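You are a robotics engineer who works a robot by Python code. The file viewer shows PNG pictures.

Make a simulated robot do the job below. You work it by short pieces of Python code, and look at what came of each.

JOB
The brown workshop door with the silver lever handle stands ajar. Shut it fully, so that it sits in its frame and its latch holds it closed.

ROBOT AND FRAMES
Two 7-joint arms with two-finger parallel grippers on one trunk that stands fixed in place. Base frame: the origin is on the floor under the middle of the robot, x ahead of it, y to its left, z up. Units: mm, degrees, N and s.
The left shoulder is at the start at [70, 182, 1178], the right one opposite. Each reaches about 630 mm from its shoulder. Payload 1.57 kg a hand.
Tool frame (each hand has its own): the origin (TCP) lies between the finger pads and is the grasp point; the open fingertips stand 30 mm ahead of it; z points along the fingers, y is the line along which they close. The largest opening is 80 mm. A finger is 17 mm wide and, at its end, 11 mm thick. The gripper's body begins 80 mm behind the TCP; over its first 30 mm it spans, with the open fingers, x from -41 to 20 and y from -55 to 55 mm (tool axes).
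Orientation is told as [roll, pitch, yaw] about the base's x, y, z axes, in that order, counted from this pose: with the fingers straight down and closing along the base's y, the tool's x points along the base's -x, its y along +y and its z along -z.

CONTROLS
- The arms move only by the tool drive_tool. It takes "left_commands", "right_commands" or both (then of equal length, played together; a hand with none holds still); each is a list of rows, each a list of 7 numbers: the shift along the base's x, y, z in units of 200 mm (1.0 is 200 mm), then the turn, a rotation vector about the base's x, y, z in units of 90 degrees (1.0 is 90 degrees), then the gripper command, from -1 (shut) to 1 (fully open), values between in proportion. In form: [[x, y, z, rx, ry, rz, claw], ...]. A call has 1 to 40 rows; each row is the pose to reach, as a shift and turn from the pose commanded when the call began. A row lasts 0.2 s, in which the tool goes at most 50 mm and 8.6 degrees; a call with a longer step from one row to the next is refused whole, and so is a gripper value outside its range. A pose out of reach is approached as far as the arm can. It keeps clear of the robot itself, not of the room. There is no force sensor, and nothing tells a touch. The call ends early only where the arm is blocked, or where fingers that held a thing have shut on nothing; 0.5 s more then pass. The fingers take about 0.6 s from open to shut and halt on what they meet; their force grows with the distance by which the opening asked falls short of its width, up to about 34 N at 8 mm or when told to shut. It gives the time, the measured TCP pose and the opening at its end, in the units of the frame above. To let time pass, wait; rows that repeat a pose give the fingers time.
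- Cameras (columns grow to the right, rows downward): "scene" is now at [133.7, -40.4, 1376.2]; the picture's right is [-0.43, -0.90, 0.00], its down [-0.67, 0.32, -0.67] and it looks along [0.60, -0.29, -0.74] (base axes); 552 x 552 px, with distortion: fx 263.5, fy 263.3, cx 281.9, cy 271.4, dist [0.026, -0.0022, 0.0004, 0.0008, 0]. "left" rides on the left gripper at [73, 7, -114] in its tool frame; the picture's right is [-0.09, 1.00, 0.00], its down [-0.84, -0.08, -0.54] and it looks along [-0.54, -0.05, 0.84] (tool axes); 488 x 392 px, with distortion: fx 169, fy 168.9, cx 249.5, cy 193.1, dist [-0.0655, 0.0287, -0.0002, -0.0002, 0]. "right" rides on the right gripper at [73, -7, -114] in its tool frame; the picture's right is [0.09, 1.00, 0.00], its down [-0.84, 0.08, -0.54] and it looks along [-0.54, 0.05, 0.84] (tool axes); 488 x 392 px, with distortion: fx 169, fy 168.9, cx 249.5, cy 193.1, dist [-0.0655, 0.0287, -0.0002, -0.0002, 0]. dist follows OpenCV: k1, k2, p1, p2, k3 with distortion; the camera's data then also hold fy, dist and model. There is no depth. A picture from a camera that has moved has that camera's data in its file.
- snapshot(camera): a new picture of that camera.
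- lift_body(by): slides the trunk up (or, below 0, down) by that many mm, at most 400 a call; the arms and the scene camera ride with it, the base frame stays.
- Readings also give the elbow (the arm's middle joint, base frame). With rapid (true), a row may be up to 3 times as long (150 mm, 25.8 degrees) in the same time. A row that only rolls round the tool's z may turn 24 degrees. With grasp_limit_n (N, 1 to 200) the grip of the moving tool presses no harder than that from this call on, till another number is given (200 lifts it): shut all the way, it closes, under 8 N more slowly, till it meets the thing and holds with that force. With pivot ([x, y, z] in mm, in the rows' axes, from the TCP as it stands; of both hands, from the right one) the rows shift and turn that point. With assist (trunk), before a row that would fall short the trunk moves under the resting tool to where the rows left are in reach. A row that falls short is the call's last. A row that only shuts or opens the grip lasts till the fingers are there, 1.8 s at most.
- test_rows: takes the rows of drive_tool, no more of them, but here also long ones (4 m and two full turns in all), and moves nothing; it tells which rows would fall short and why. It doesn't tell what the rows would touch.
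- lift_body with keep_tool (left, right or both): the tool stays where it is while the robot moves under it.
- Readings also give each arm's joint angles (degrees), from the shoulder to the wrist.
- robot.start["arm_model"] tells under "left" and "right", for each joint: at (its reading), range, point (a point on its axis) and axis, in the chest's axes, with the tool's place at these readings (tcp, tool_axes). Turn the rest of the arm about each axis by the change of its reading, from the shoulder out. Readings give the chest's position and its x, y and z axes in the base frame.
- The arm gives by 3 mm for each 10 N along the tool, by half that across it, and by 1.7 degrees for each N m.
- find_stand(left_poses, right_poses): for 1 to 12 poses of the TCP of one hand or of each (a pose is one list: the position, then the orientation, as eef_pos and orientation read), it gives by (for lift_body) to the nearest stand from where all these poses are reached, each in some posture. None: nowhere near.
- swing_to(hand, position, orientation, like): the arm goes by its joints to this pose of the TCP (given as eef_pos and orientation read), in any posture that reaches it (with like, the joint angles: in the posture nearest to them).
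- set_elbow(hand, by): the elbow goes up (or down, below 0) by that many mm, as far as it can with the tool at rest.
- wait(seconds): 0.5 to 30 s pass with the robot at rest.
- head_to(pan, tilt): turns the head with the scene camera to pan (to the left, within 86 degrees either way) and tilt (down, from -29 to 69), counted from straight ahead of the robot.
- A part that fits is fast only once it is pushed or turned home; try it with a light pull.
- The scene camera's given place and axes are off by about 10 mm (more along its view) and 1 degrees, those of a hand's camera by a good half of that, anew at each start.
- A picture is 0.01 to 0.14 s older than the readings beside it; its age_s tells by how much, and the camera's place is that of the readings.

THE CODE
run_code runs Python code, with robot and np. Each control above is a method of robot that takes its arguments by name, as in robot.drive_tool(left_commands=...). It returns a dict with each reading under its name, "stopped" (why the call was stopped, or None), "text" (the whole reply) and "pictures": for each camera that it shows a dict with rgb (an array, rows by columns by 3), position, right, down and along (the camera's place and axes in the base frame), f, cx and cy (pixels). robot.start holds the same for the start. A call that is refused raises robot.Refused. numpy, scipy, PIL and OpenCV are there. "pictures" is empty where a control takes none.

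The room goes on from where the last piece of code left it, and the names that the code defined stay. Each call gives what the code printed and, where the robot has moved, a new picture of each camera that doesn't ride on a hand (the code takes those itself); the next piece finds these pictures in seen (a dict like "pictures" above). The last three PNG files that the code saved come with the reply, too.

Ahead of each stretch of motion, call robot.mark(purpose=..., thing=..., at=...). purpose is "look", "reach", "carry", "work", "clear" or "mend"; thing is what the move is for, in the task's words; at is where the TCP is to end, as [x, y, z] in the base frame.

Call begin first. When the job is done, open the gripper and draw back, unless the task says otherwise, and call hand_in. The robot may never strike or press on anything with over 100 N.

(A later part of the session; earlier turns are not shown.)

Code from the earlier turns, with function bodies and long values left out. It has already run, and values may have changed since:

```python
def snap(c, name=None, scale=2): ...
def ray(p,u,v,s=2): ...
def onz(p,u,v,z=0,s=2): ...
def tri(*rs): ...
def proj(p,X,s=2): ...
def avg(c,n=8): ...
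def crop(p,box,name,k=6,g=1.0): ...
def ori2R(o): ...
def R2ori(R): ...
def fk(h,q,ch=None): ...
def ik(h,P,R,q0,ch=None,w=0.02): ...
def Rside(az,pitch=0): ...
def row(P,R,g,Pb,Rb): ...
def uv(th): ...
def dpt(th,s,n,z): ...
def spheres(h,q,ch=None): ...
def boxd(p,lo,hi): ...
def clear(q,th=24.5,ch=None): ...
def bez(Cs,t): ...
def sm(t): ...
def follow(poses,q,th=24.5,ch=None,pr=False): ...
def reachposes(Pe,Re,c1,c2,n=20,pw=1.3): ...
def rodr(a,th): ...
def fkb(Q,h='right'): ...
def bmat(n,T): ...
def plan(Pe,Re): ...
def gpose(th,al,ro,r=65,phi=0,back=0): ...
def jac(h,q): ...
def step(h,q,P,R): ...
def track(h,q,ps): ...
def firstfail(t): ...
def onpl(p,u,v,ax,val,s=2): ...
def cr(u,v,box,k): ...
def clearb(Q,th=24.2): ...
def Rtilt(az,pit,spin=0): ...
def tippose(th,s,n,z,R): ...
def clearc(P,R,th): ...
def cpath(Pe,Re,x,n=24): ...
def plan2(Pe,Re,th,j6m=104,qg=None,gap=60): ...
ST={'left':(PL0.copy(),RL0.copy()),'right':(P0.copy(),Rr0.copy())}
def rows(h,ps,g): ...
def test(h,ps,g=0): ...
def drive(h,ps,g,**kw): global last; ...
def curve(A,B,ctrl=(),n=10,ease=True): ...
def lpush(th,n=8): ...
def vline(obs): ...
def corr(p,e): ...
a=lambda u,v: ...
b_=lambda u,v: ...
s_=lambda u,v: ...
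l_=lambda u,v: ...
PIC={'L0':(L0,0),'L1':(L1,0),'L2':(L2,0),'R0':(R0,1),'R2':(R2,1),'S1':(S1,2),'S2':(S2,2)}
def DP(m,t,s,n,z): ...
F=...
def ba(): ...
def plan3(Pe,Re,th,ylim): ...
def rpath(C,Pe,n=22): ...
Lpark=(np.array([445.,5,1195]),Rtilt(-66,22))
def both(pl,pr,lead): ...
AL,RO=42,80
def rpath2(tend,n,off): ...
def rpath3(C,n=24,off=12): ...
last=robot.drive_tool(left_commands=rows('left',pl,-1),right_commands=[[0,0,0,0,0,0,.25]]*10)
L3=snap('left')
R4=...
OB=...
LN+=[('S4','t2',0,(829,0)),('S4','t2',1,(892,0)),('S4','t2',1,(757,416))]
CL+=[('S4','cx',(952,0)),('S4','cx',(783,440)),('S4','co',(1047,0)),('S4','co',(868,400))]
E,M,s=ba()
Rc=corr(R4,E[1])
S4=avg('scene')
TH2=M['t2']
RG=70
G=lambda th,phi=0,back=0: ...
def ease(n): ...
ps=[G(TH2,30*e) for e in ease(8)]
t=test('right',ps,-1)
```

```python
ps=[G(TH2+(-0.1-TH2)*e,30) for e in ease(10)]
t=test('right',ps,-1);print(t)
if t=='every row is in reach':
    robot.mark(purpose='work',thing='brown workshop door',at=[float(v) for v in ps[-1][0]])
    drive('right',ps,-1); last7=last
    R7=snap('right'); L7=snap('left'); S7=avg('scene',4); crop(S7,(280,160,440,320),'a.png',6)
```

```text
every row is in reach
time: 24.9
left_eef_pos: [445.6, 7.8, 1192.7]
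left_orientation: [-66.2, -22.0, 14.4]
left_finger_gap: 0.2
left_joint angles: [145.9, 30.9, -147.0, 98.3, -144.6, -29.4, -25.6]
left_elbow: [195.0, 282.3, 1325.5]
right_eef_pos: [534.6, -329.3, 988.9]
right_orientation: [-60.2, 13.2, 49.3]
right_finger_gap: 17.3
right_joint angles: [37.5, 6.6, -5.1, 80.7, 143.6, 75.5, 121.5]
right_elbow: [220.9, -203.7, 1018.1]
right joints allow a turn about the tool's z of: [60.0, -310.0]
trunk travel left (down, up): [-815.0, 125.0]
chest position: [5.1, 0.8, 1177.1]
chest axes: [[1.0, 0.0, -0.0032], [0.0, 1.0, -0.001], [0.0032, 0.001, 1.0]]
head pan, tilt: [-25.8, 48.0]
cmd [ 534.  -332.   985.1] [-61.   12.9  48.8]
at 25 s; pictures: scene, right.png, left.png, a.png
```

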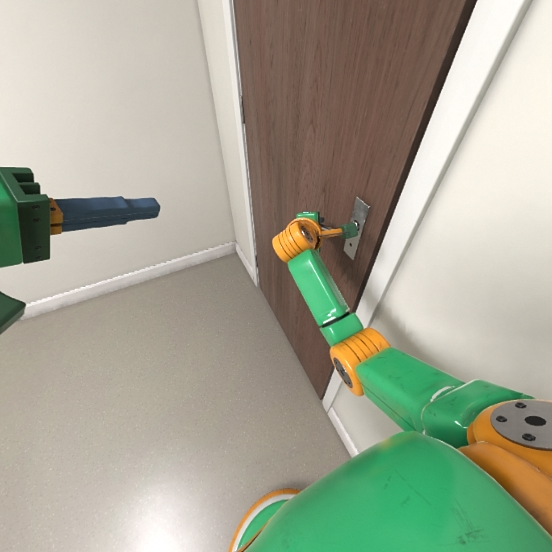

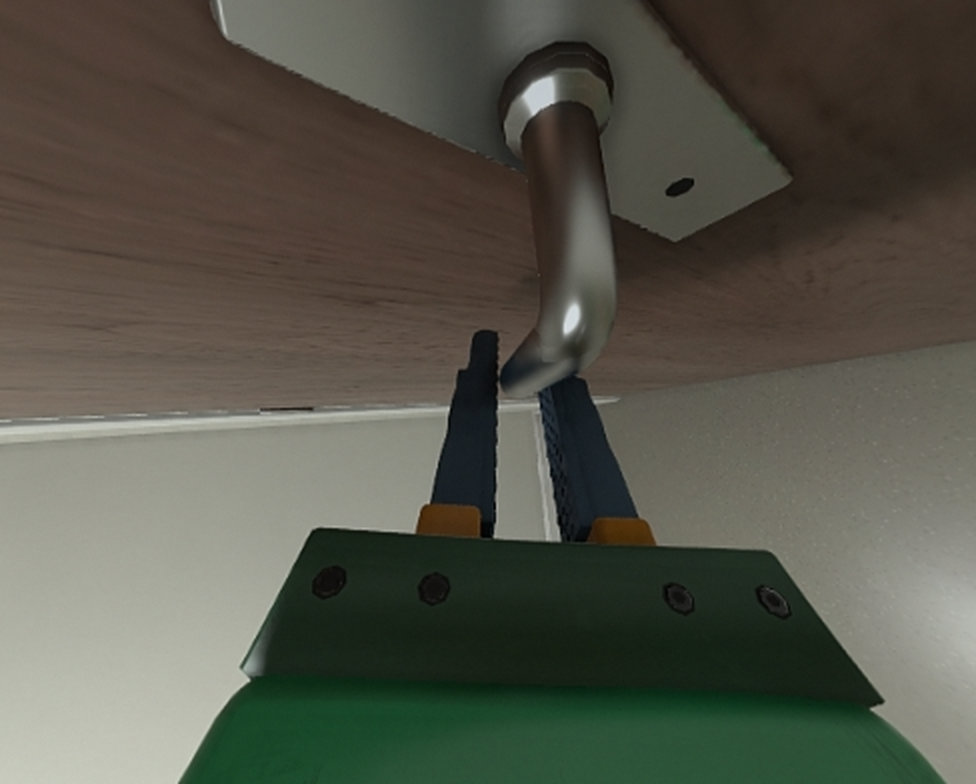

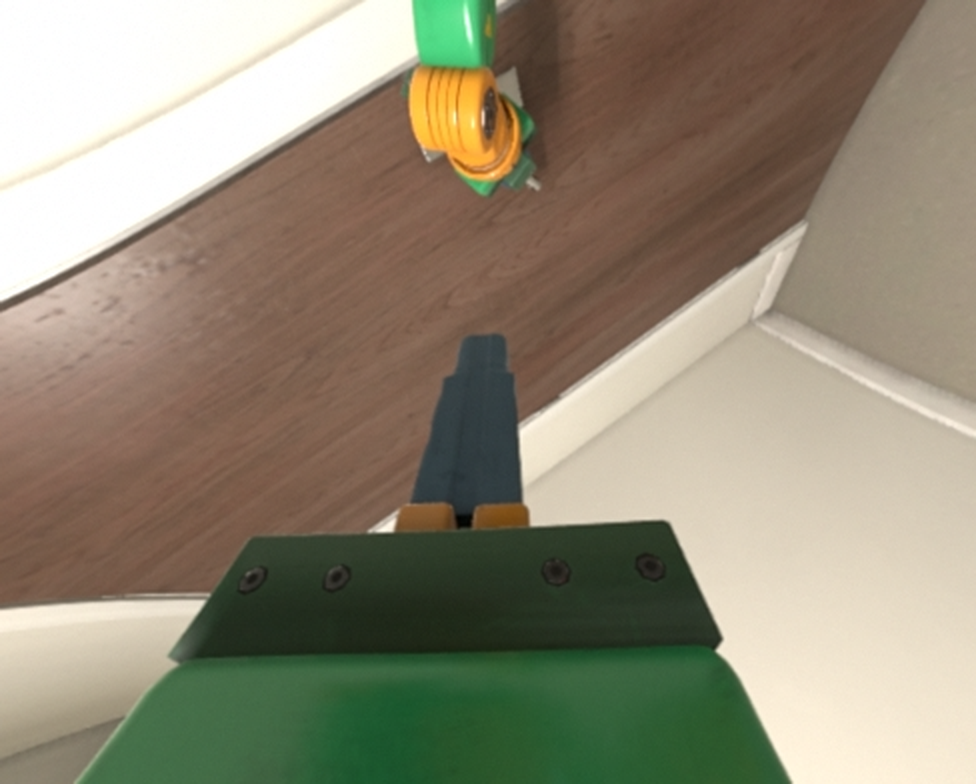

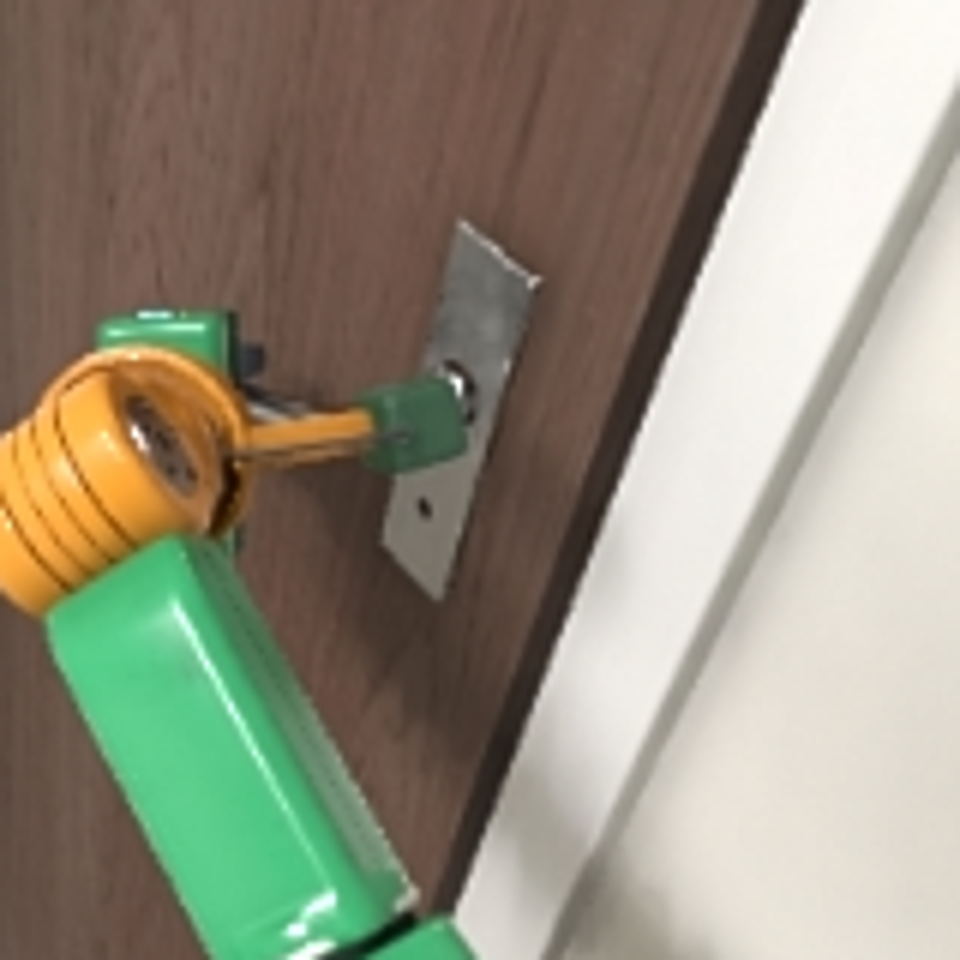

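```python
def face_y(p,rowsv=(40,80,120,160)):
    # y of the door face from the top corner of the lever plate
    g=p['rgb'].astype(float); return g
ps=[G(-0.1-0.9*e,30) for e in ease(4)]
robot.mark(purpose='work',thing='brown workshop door',at=[float(v) for v in ps[-1][0]])
drive('right',ps,-1); last8=last
R8=snap('right'); L8=snap('left'); S8=avg('scene',4); crop(S8,(280,160,440,320),'a.png',6)
```

```text
time: 25.9
left_eef_pos: [444.6, 8.4, 1193.0]
left_orientation: [-66.2, -22.0, 14.4]
left_finger_gap: 0.2
left_joint angles: [145.8, 30.9, -147.0, 98.3, -144.6, -29.4, -25.6]
left_elbow: [195.0, 282.3, 1325.5]
right_eef_pos: [534.4, -339.6, 990.2]
right_orientation: [-60.1, 13.3, 50.4]
right_finger_gap: 17.3
right_joint angles: [37.0, 8.2, -3.7, 81.2, 145.8, 74.0, 119.7]
right_elbow: [220.5, -210.2, 1018.9]
right joints allow a turn about the tool's z of: [70.0, -310.0]
trunk travel left (down, up): [-815.0, 125.0]
chest position: [3.5, 1.2, 1177.3]
chest axes: [[1.0, 0.0, -0.0022], [0.0, 1.0, -0.0016], [0.0022, 0.0016, 1.0]]
head pan, tilt: [-25.8, 48.0]
cmd [ 533.2 -342.1  985.1] [-61.   12.9  49.7]
at 26 s; pictures: scene, right.png, left.png, a.png
```

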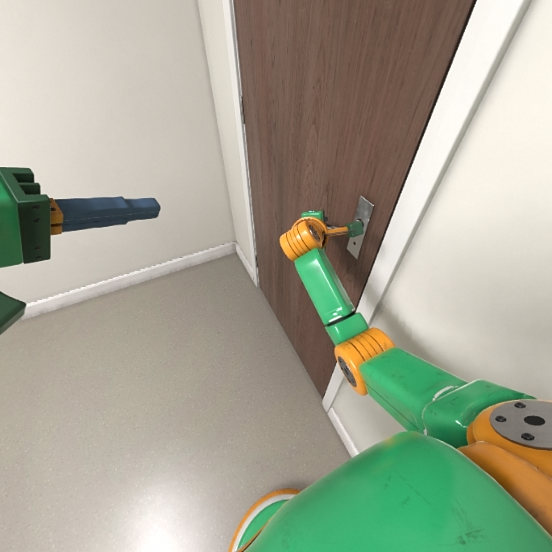

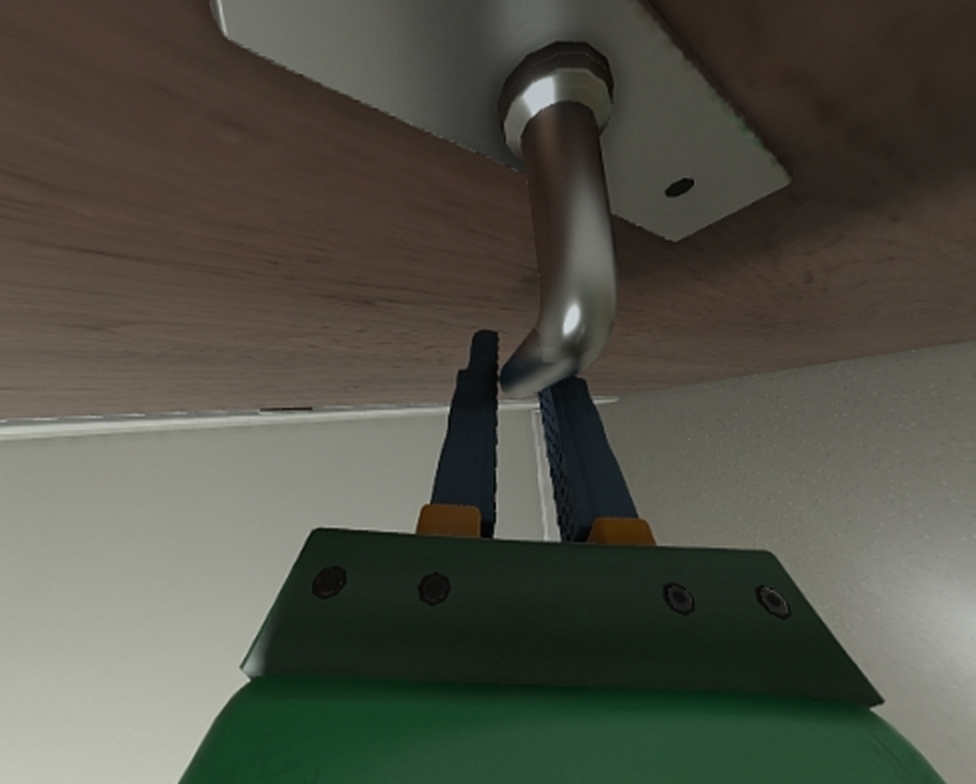

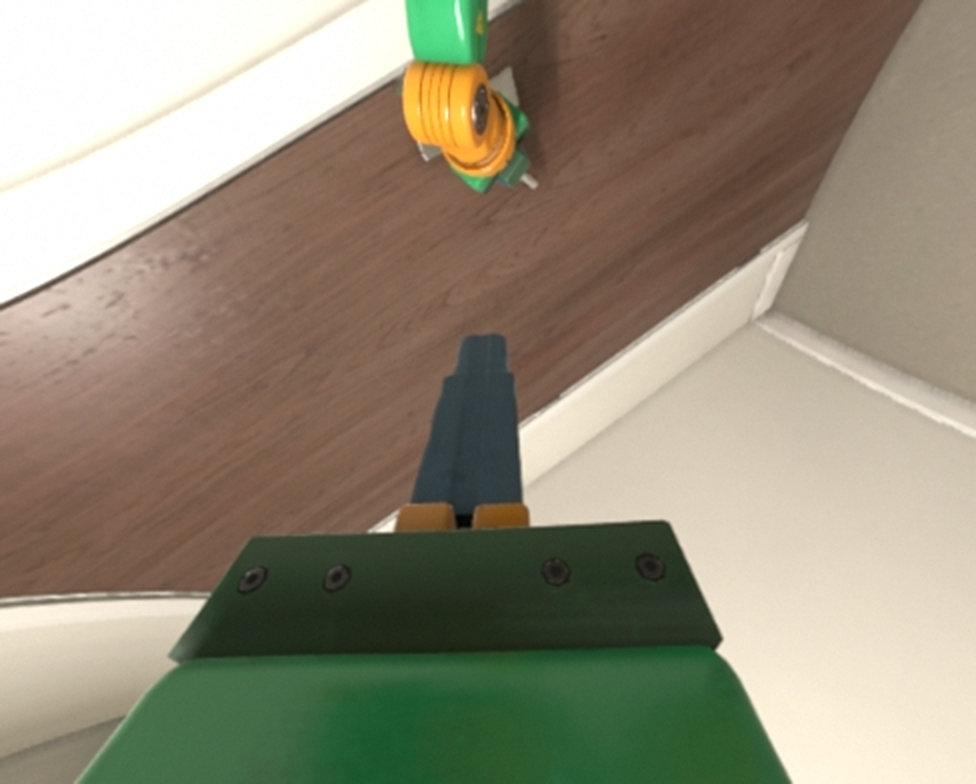

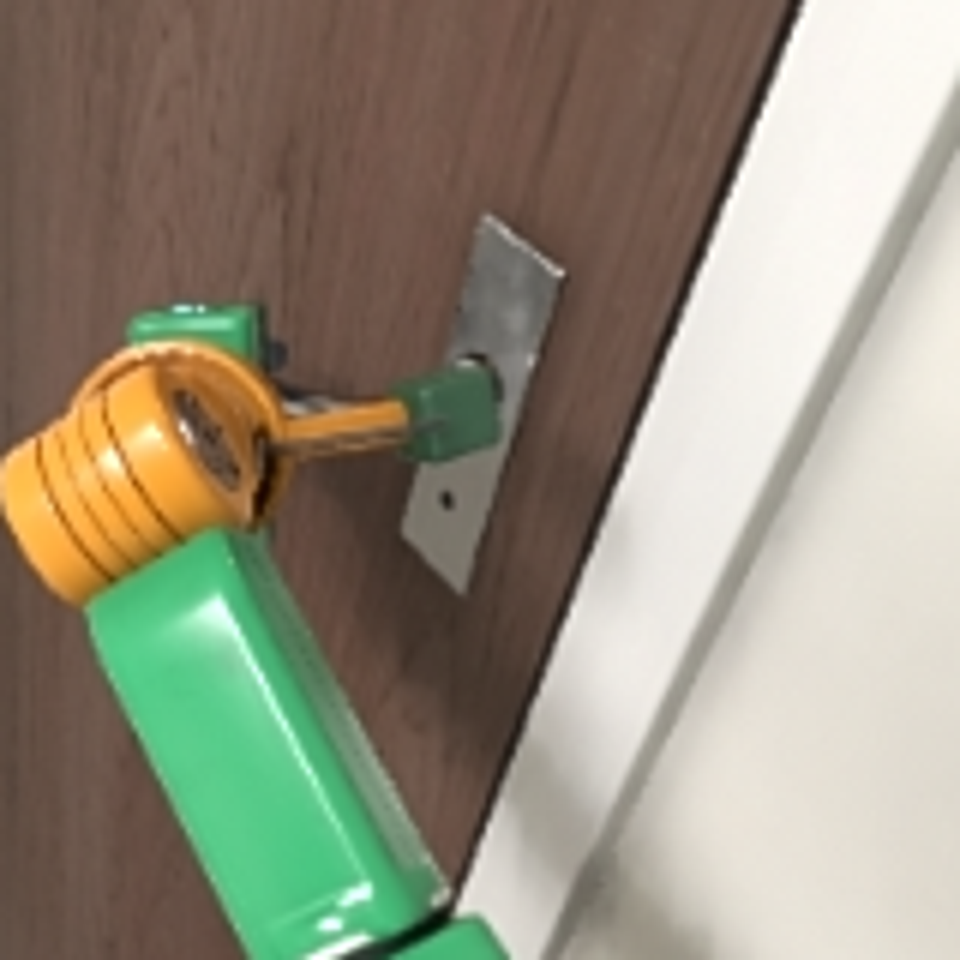

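```python
ps=[G(-1.0-0.75*e,30) for e in ease(3)]
robot.mark(purpose='work',thing='brown workshop door',at=[float(v) for v in ps[-1][0]])
drive('right',ps,-1); last9=last
R9=snap('right'); L9=snap('left'); S9=avg('scene',4); crop(S9,(280,160,440,320),'a.png',6)
```

```text
time: 27.1
left_eef_pos: [446.8, 11.7, 1193.9]
left_orientation: [-66.3, -22.0, 14.5]
left_finger_gap: 0.2
left_joint angles: [145.7, 30.5, -146.7, 98.1, -144.5, -29.2, -25.5]
left_elbow: [192.8, 285.2, 1325.3]
right_eef_pos: [534.3, -343.7, 990.3]
right_orientation: [-60.6, 13.3, 50.9]
right_finger_gap: 17.0
right_joint angles: [36.0, 9.4, -2.7, 82.4, 147.4, 72.9, 118.5]
right_elbow: [217.5, -218.1, 1017.4]
right joints allow a turn about the tool's z of: [70.0, -310.0]
trunk travel left (down, up): [-815.0, 125.0]
chest position: [4.6, 4.9, 1177.4]
chest axes: [[1.0, 0.001, -0.0033], [-0.001, 1.0, -0.0045], [0.0033, 0.0045, 1.0]]
head pan, tilt: [-25.8, 48.0]
cmd [ 532.7 -350.5  985.1] [-61.   12.9  50.4]
at 27 s; pictures: scene, right.png, left.png, a.png
```

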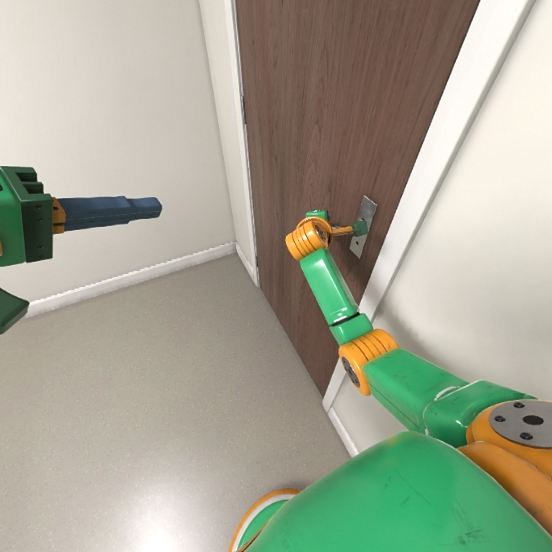

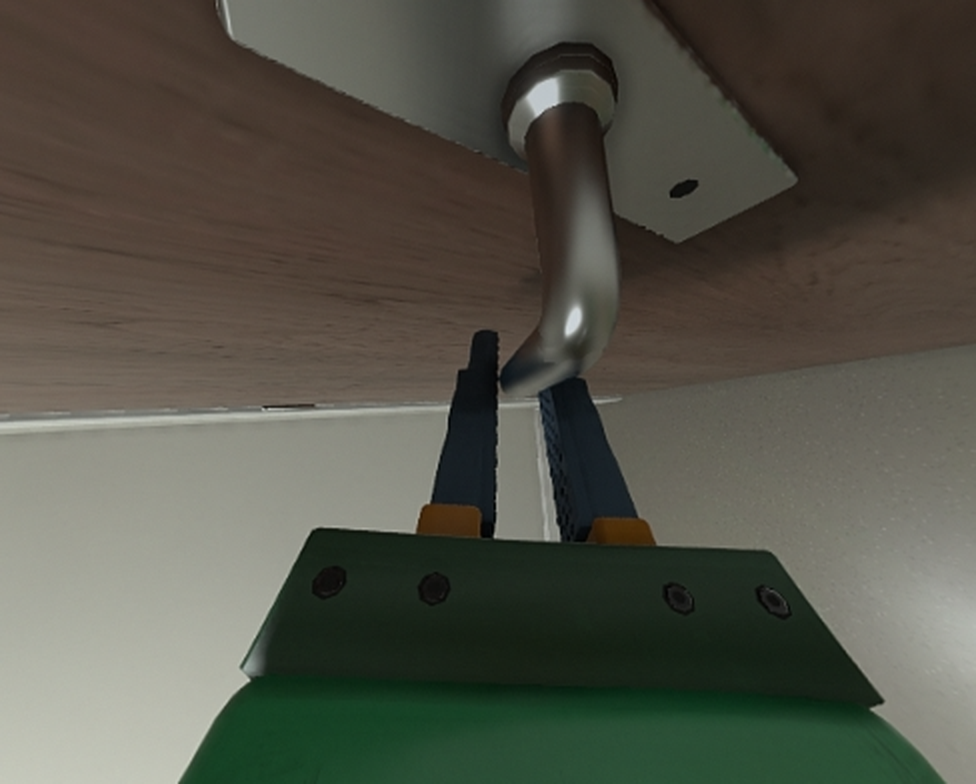

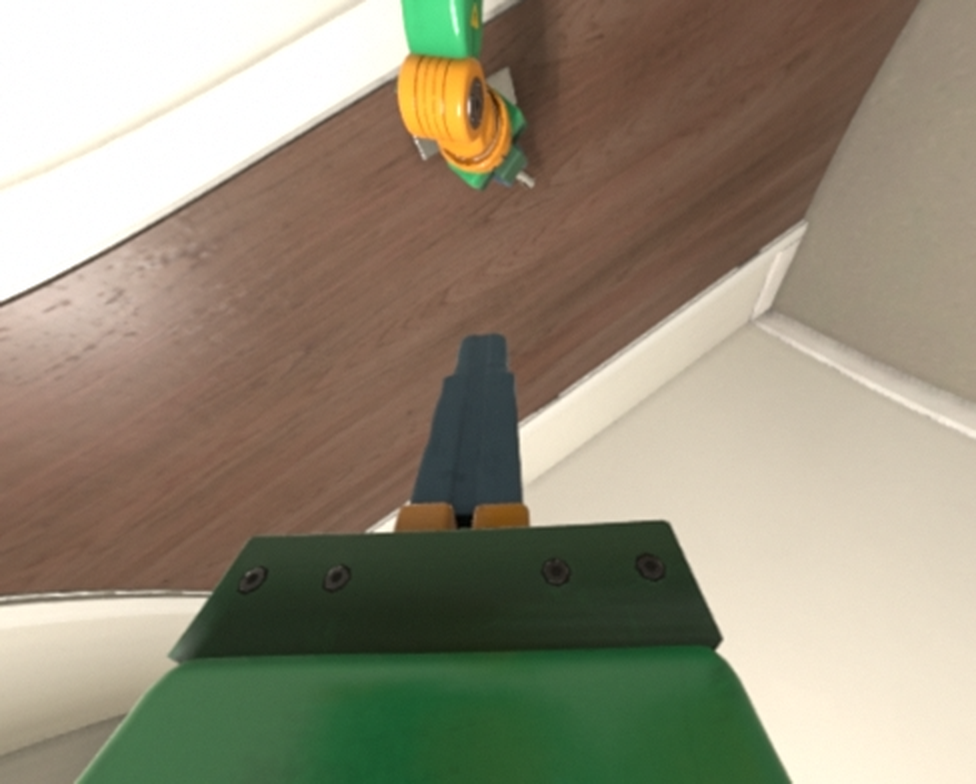

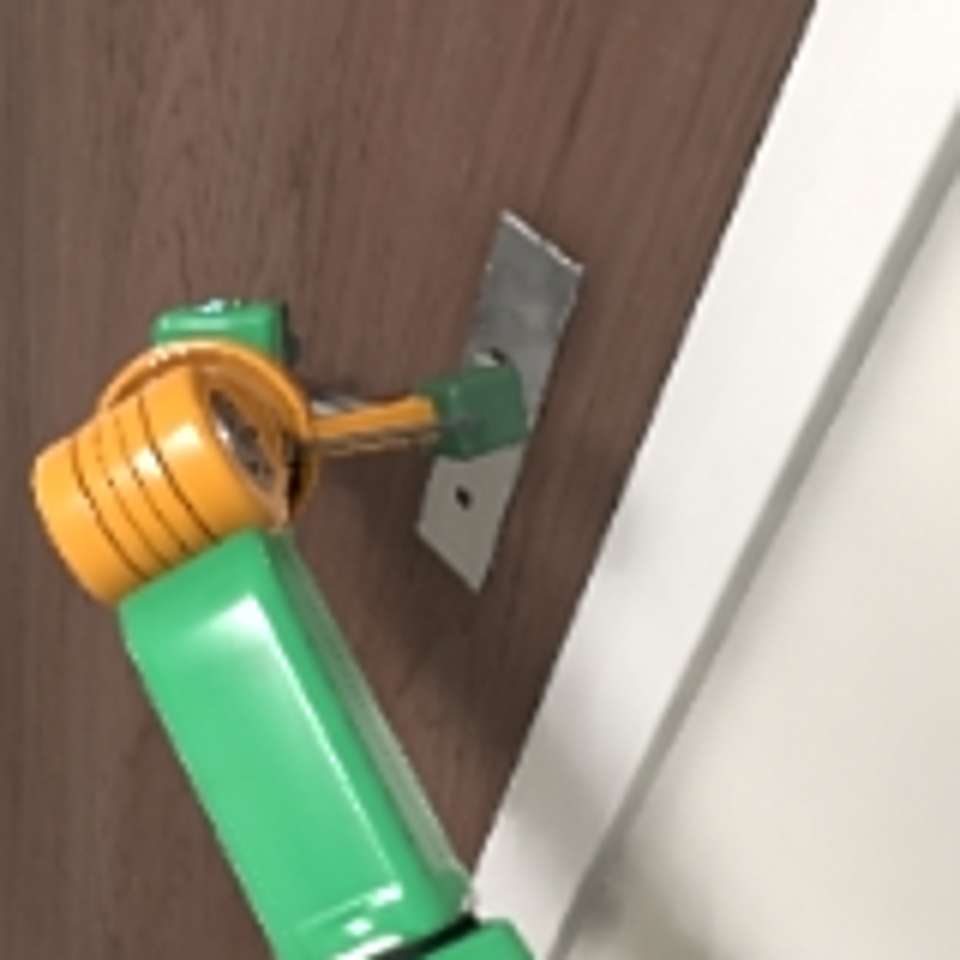

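```python
ps=[G(-2.0,30*(1-e)-1*e) for e in ease(8)]
t=test('right',ps,-1);print(t)
if t=='every row is in reach':
    robot.mark(purpose='work',thing='silver lever handle',at=[float(v) for v in ps[-1][0]])
    drive('right',ps,-1); last10=last
    R10=snap('right'); L10=snap('left'); S10=avg('scene',4); crop(S10,(280,160,440,320),'a.png',6)
```

```text
every row is in reach
time: 29.2
left_eef_pos: [444.5, 11.0, 1194.3]
left_orientation: [-66.5, -22.0, 14.4]
left_finger_gap: 0.2
left_joint angles: [145.3, 30.2, -146.6, 97.8, -144.4, -29.1, -25.6]
left_elbow: [196.6, 280.1, 1327.8]
right_eef_pos: [540.1, -345.0, 1022.8]
right_orientation: [-82.6, -6.7, 49.9]
right_finger_gap: 17.8
right_joint angles: [25.5, 8.7, -0.2, 86.5, 132.1, 48.2, 148.3]
right_elbow: [182.0, -211.0, 995.1]
right joints allow a turn about the tool's z of: [50.0, -360.0]
trunk travel left (down, up): [-815.0, 125.0]
chest position: [0.7, 7.5, 1177.8]
chest axes: [[1.0, -0.0002, -0.0005], [0.0002, 1.0, -0.0065], [0.0005, 0.0065, 1.0]]
head pan, tilt: [-25.8, 48.0]
cmd [ 541.9 -352.9 1021.3] [-84.   -8.1  49.7]
at 29 s; pictures: scene, right.png, left.png, a.png
```

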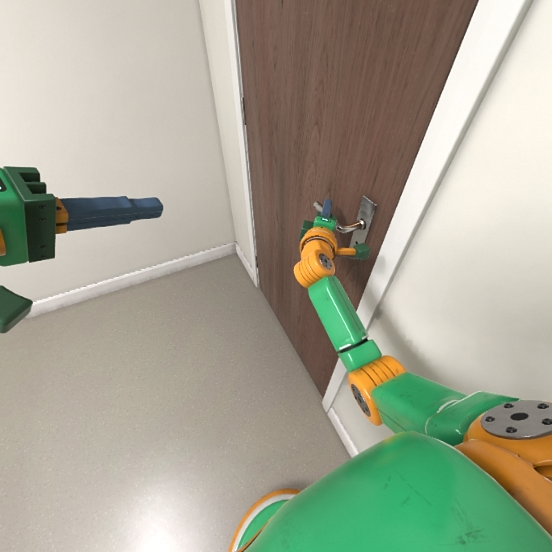

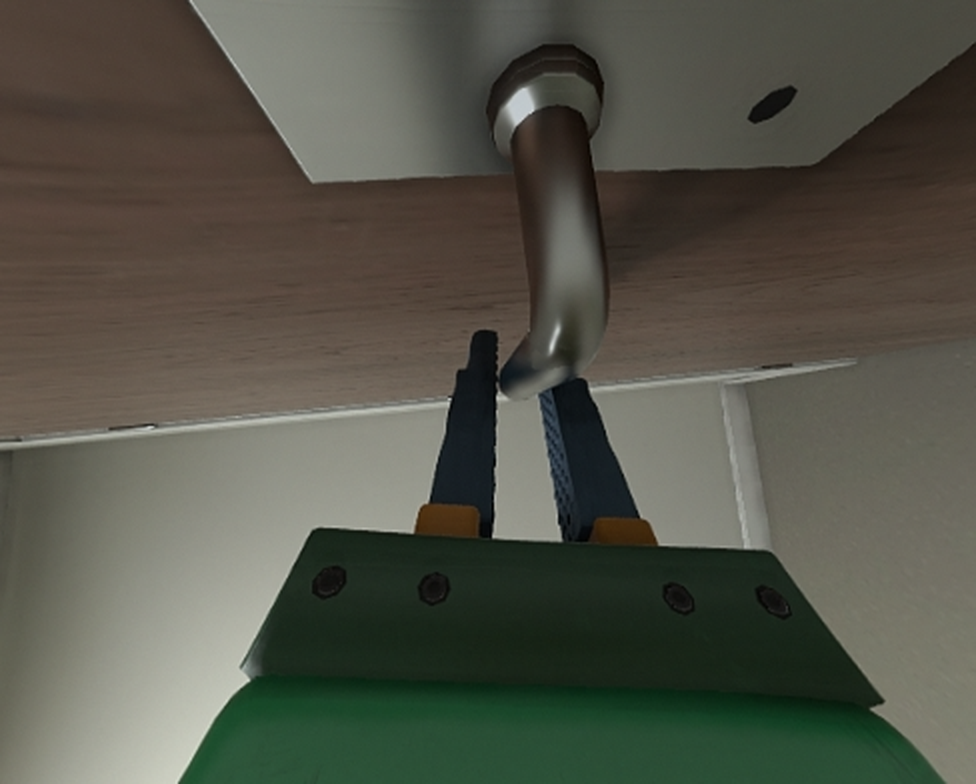

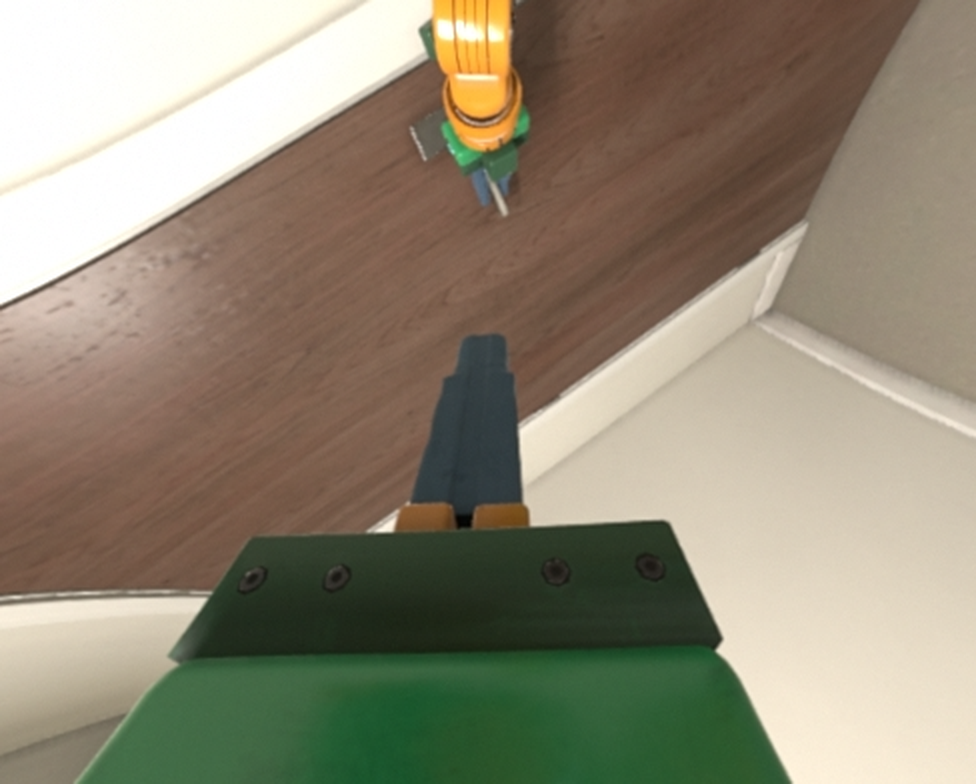

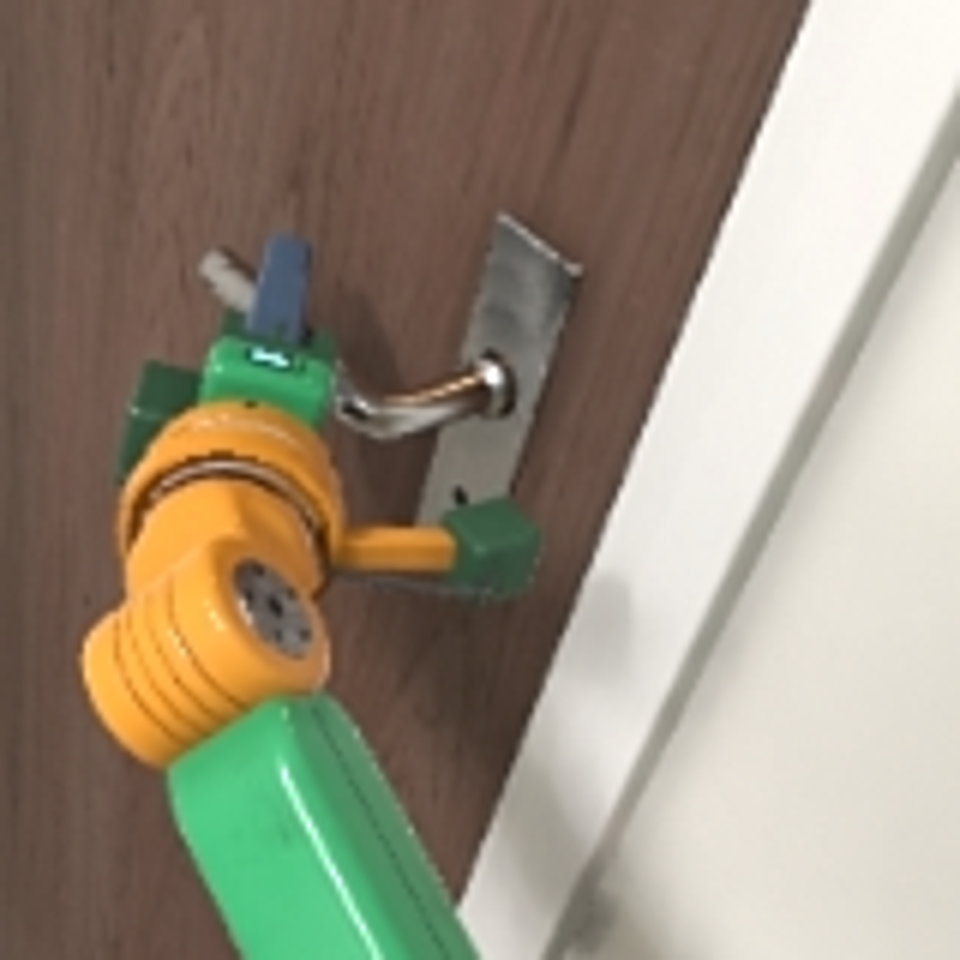

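```python
ps=[G(-2.0+1.55*e,-1) for e in ease(5)]
robot.mark(purpose='work',thing='brown workshop door',at=[float(v) for v in ps[-1][0]])
drive('right',ps,-1); last11=last
R11=snap('right'); L11=snap('left'); S11=avg('scene',4); crop(S11,(280,160,440,320),'a.png',6)
```

```text
time: 30.6
left_eef_pos: [442.6, 4.0, 1194.6]
left_orientation: [-65.9, -22.2, 14.2]
left_finger_gap: 0.2
left_joint angles: [145.5, 31.2, -147.1, 98.0, -144.7, -29.6, -25.8]
left_elbow: [192.2, 280.9, 1323.9]
right_eef_pos: [541.1, -343.2, 1022.6]
right_orientation: [-82.8, -7.6, 48.3]
right_finger_gap: 18.5
right_joint angles: [26.8, 5.3, -0.9, 85.4, 126.7, 49.7, 150.6]
right_elbow: [186.6, -202.6, 991.8]
right joints allow a turn about the tool's z of: [30.0, -360.0]
trunk travel left (down, up): [-815.0, 125.0]
chest position: [-0.3, -4.4, 1177.3]
chest axes: [[1.0, -0.0014, 0.0003], [0.0014, 1.0, 0.0038], [-0.0003, -0.0038, 1.0]]
head pan, tilt: [-25.8, 48.0]
cmd [ 543.1 -335.9 1021.3] [-84.   -8.1  48.1]
at 31 s; pictures: scene, right.png, left.png, a.png
```

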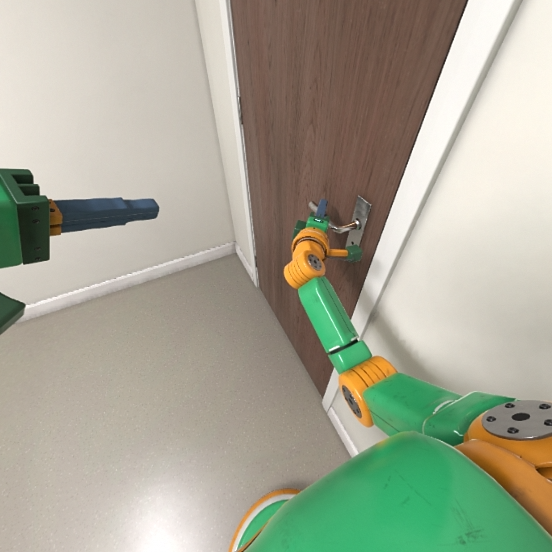

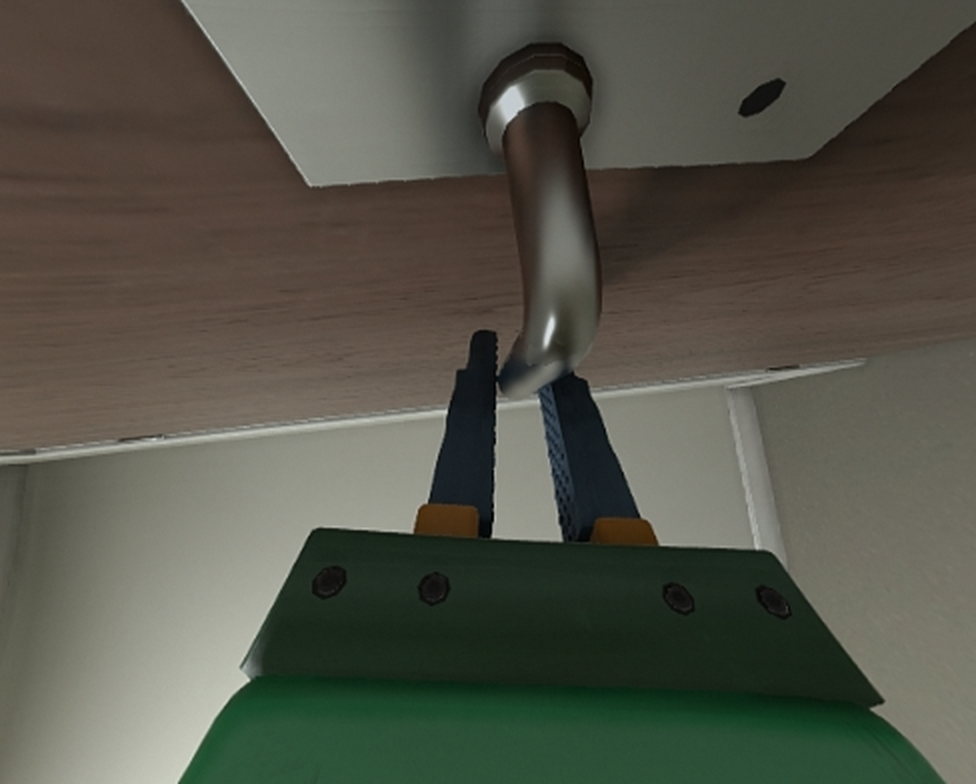

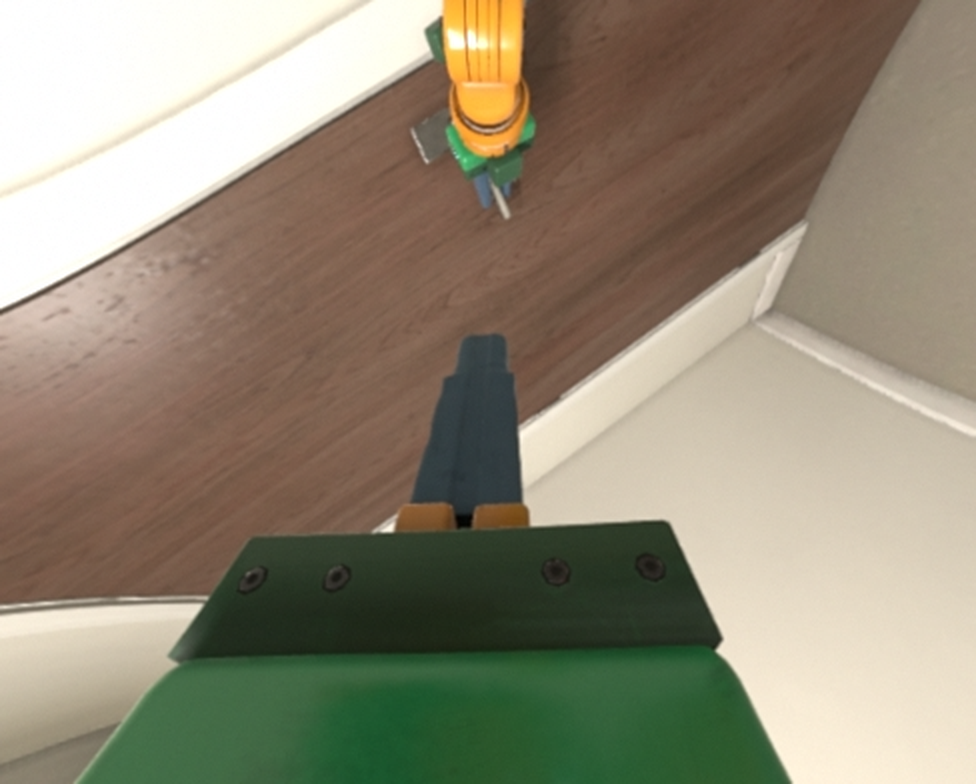

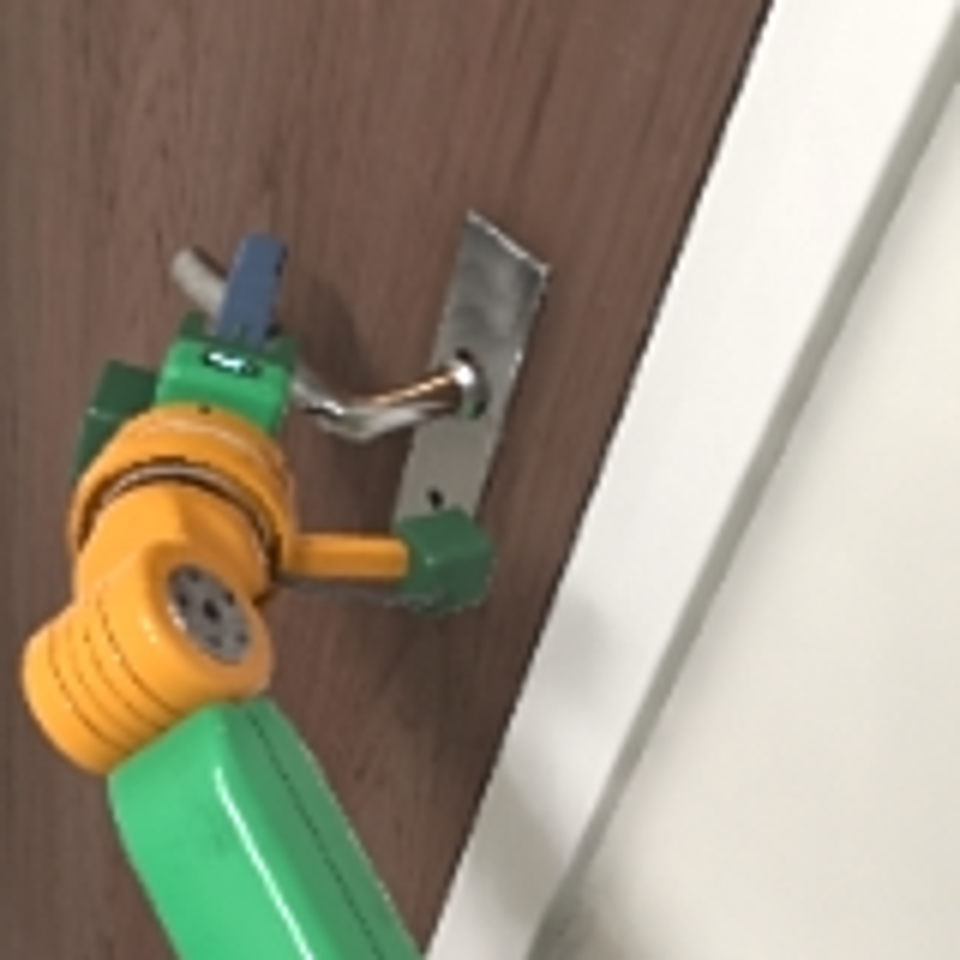

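```python
N=G(-1.45,-1); End=(N[0]+[-65,115,12],N[1])
ps=[G(-1.0,-1),N,N,N]+curve(N,End,n=7); g=[-1,-1,-1,.4]+[.6,.8]+[1]*5
t=test('right',ps,g);print(t)
if t=='every row is in reach':
    robot.mark(purpose='clear',thing='silver lever handle',at=[float(v) for v in End[0]])
    drive('right',ps,g)
    R12=snap('right'); L12=snap('left'); S12=snap('scene')
```

```text
every row is in reach
time: 33.5
left_eef_pos: [445.7, 9.5, 1194.0]
left_orientation: [-66.2, -22.0, 14.3]
left_finger_gap: 0.2
left_joint angles: [145.8, 30.9, -147.0, 98.1, -144.6, -29.6, -25.6]
left_elbow: [191.2, 282.7, 1325.8]
right_eef_pos: [476.7, -231.3, 1034.1]
right_orientation: [-84.0, -8.2, 49.0]
right_finger_gap: 80.1
right_joint angles: [11.8, -9.5, -14.7, 107.3, 109.5, 62.5, 148.7]
right_elbow: [136.4, -138.0, 971.0]
right joints allow a turn about the tool's z of: [0.0, -360.0]
trunk travel left (down, up): [-815.0, 125.0]
chest position: [3.4, 0.3, 1177.5]
chest axes: [[1.0, 0.0, -0.0025], [0.0, 1.0, -0.0006], [0.0025, 0.0006, 1.0]]
head pan, tilt: [-25.8, 48.0]
cmd [ 477.3 -231.9 1033.3] [-84.   -8.1  49.1]
at 33 s; pictures: scene, right.png, left.png, scene.png
```

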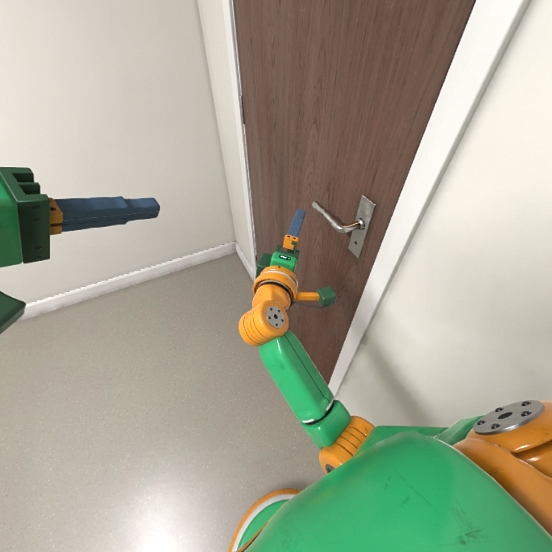

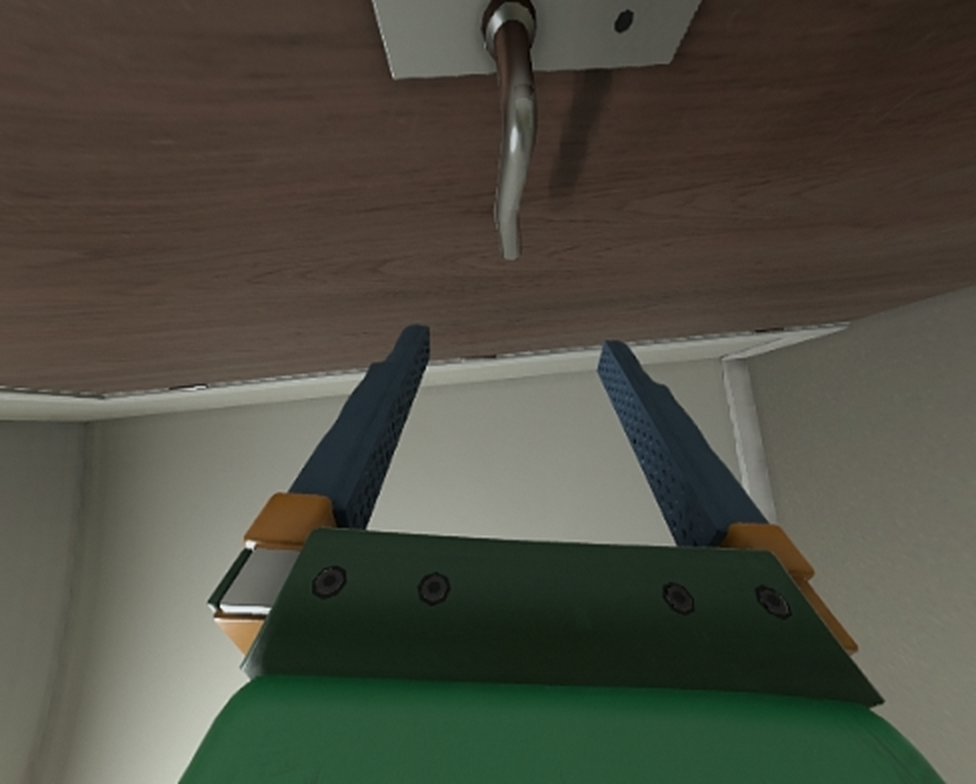

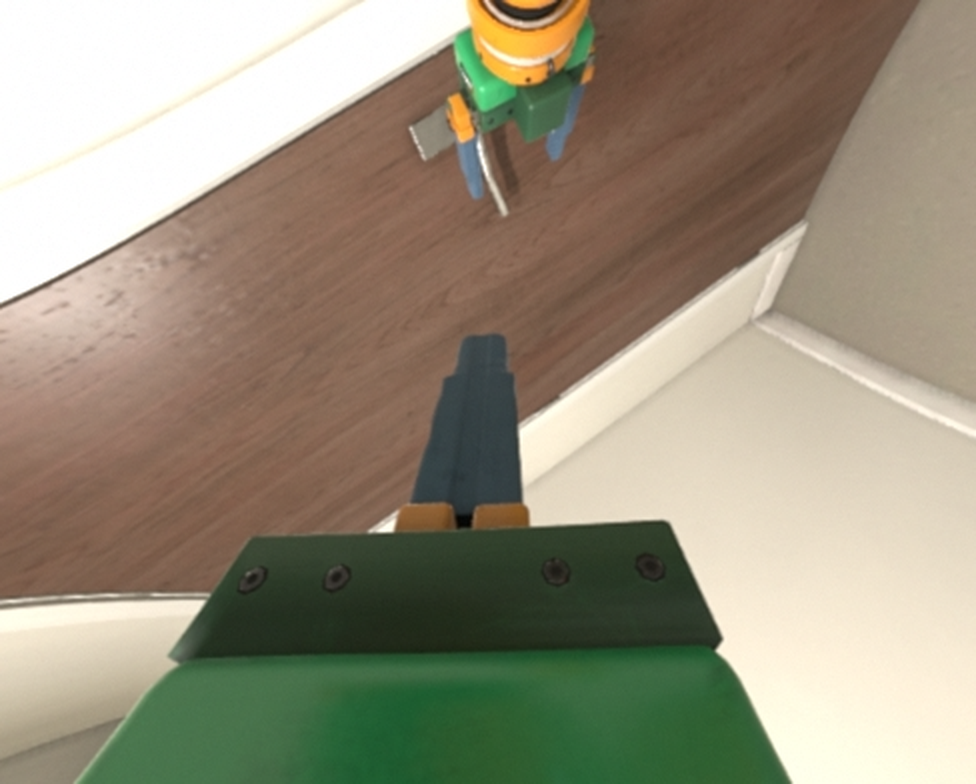

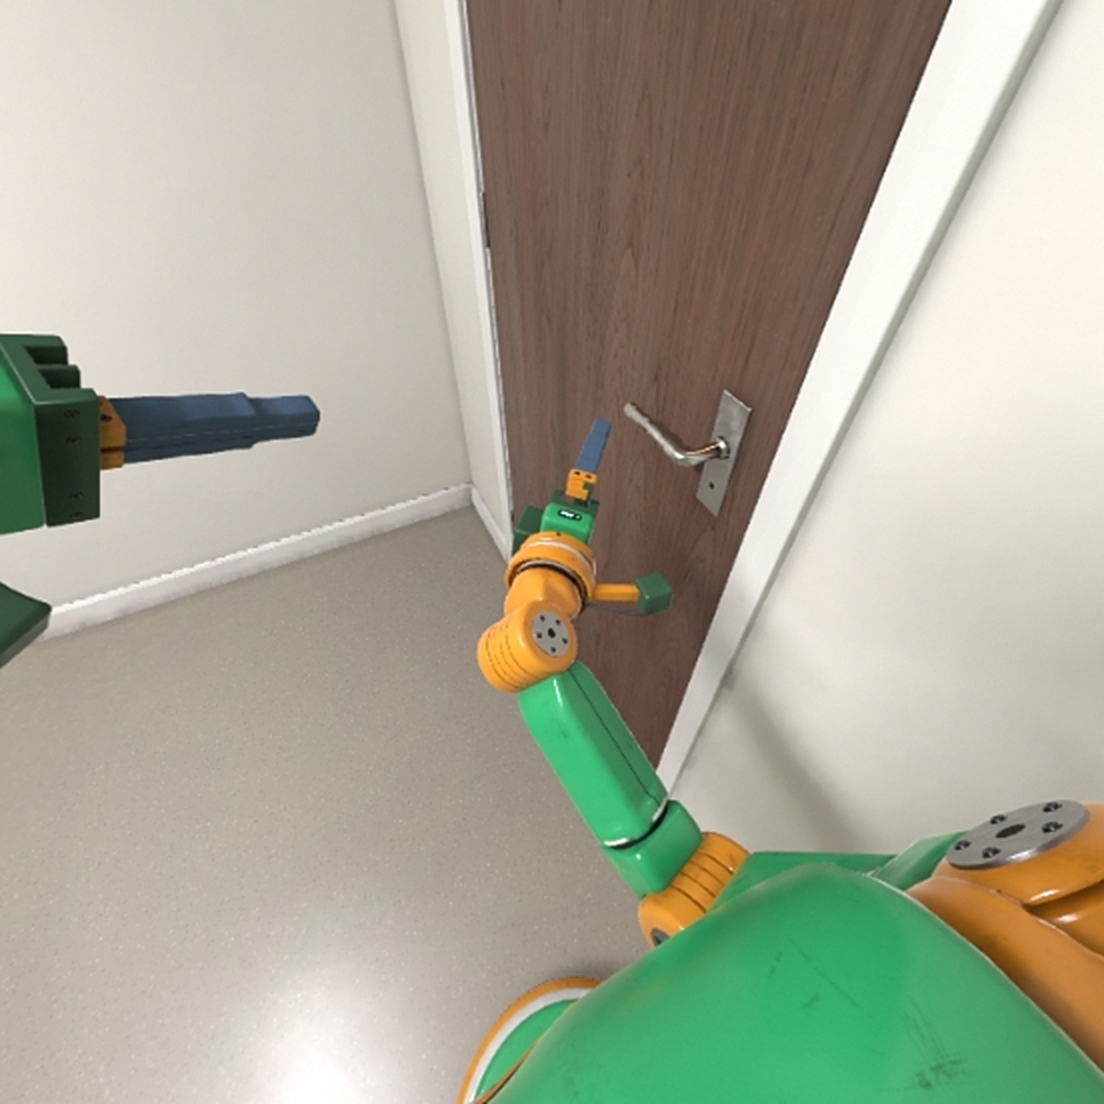

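```python
robot.mark(purpose='clear',thing='brown workshop door',at=[float(v) for v in Lpark[0]])
r=robot.drive_tool(left_commands=[[0,0,0,0,0,0,1]]); print(r['stopped'],r['left_finger_gap'],r['right_finger_gap'])
```

```text
None 79.9 80.1
at 35 s; pictures: scene
```

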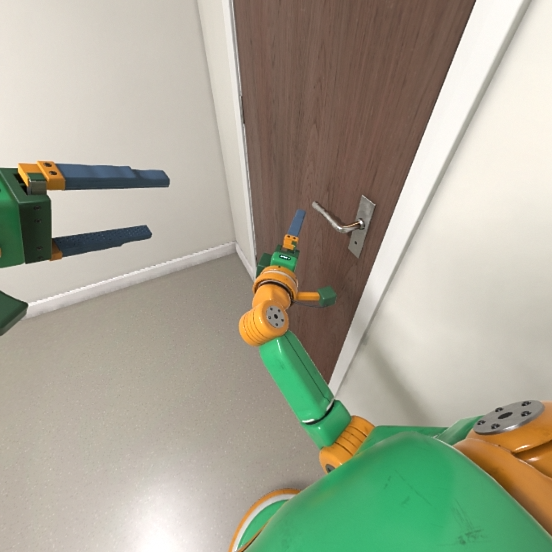

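Request:
hand_in()

```text
Handed in.
```

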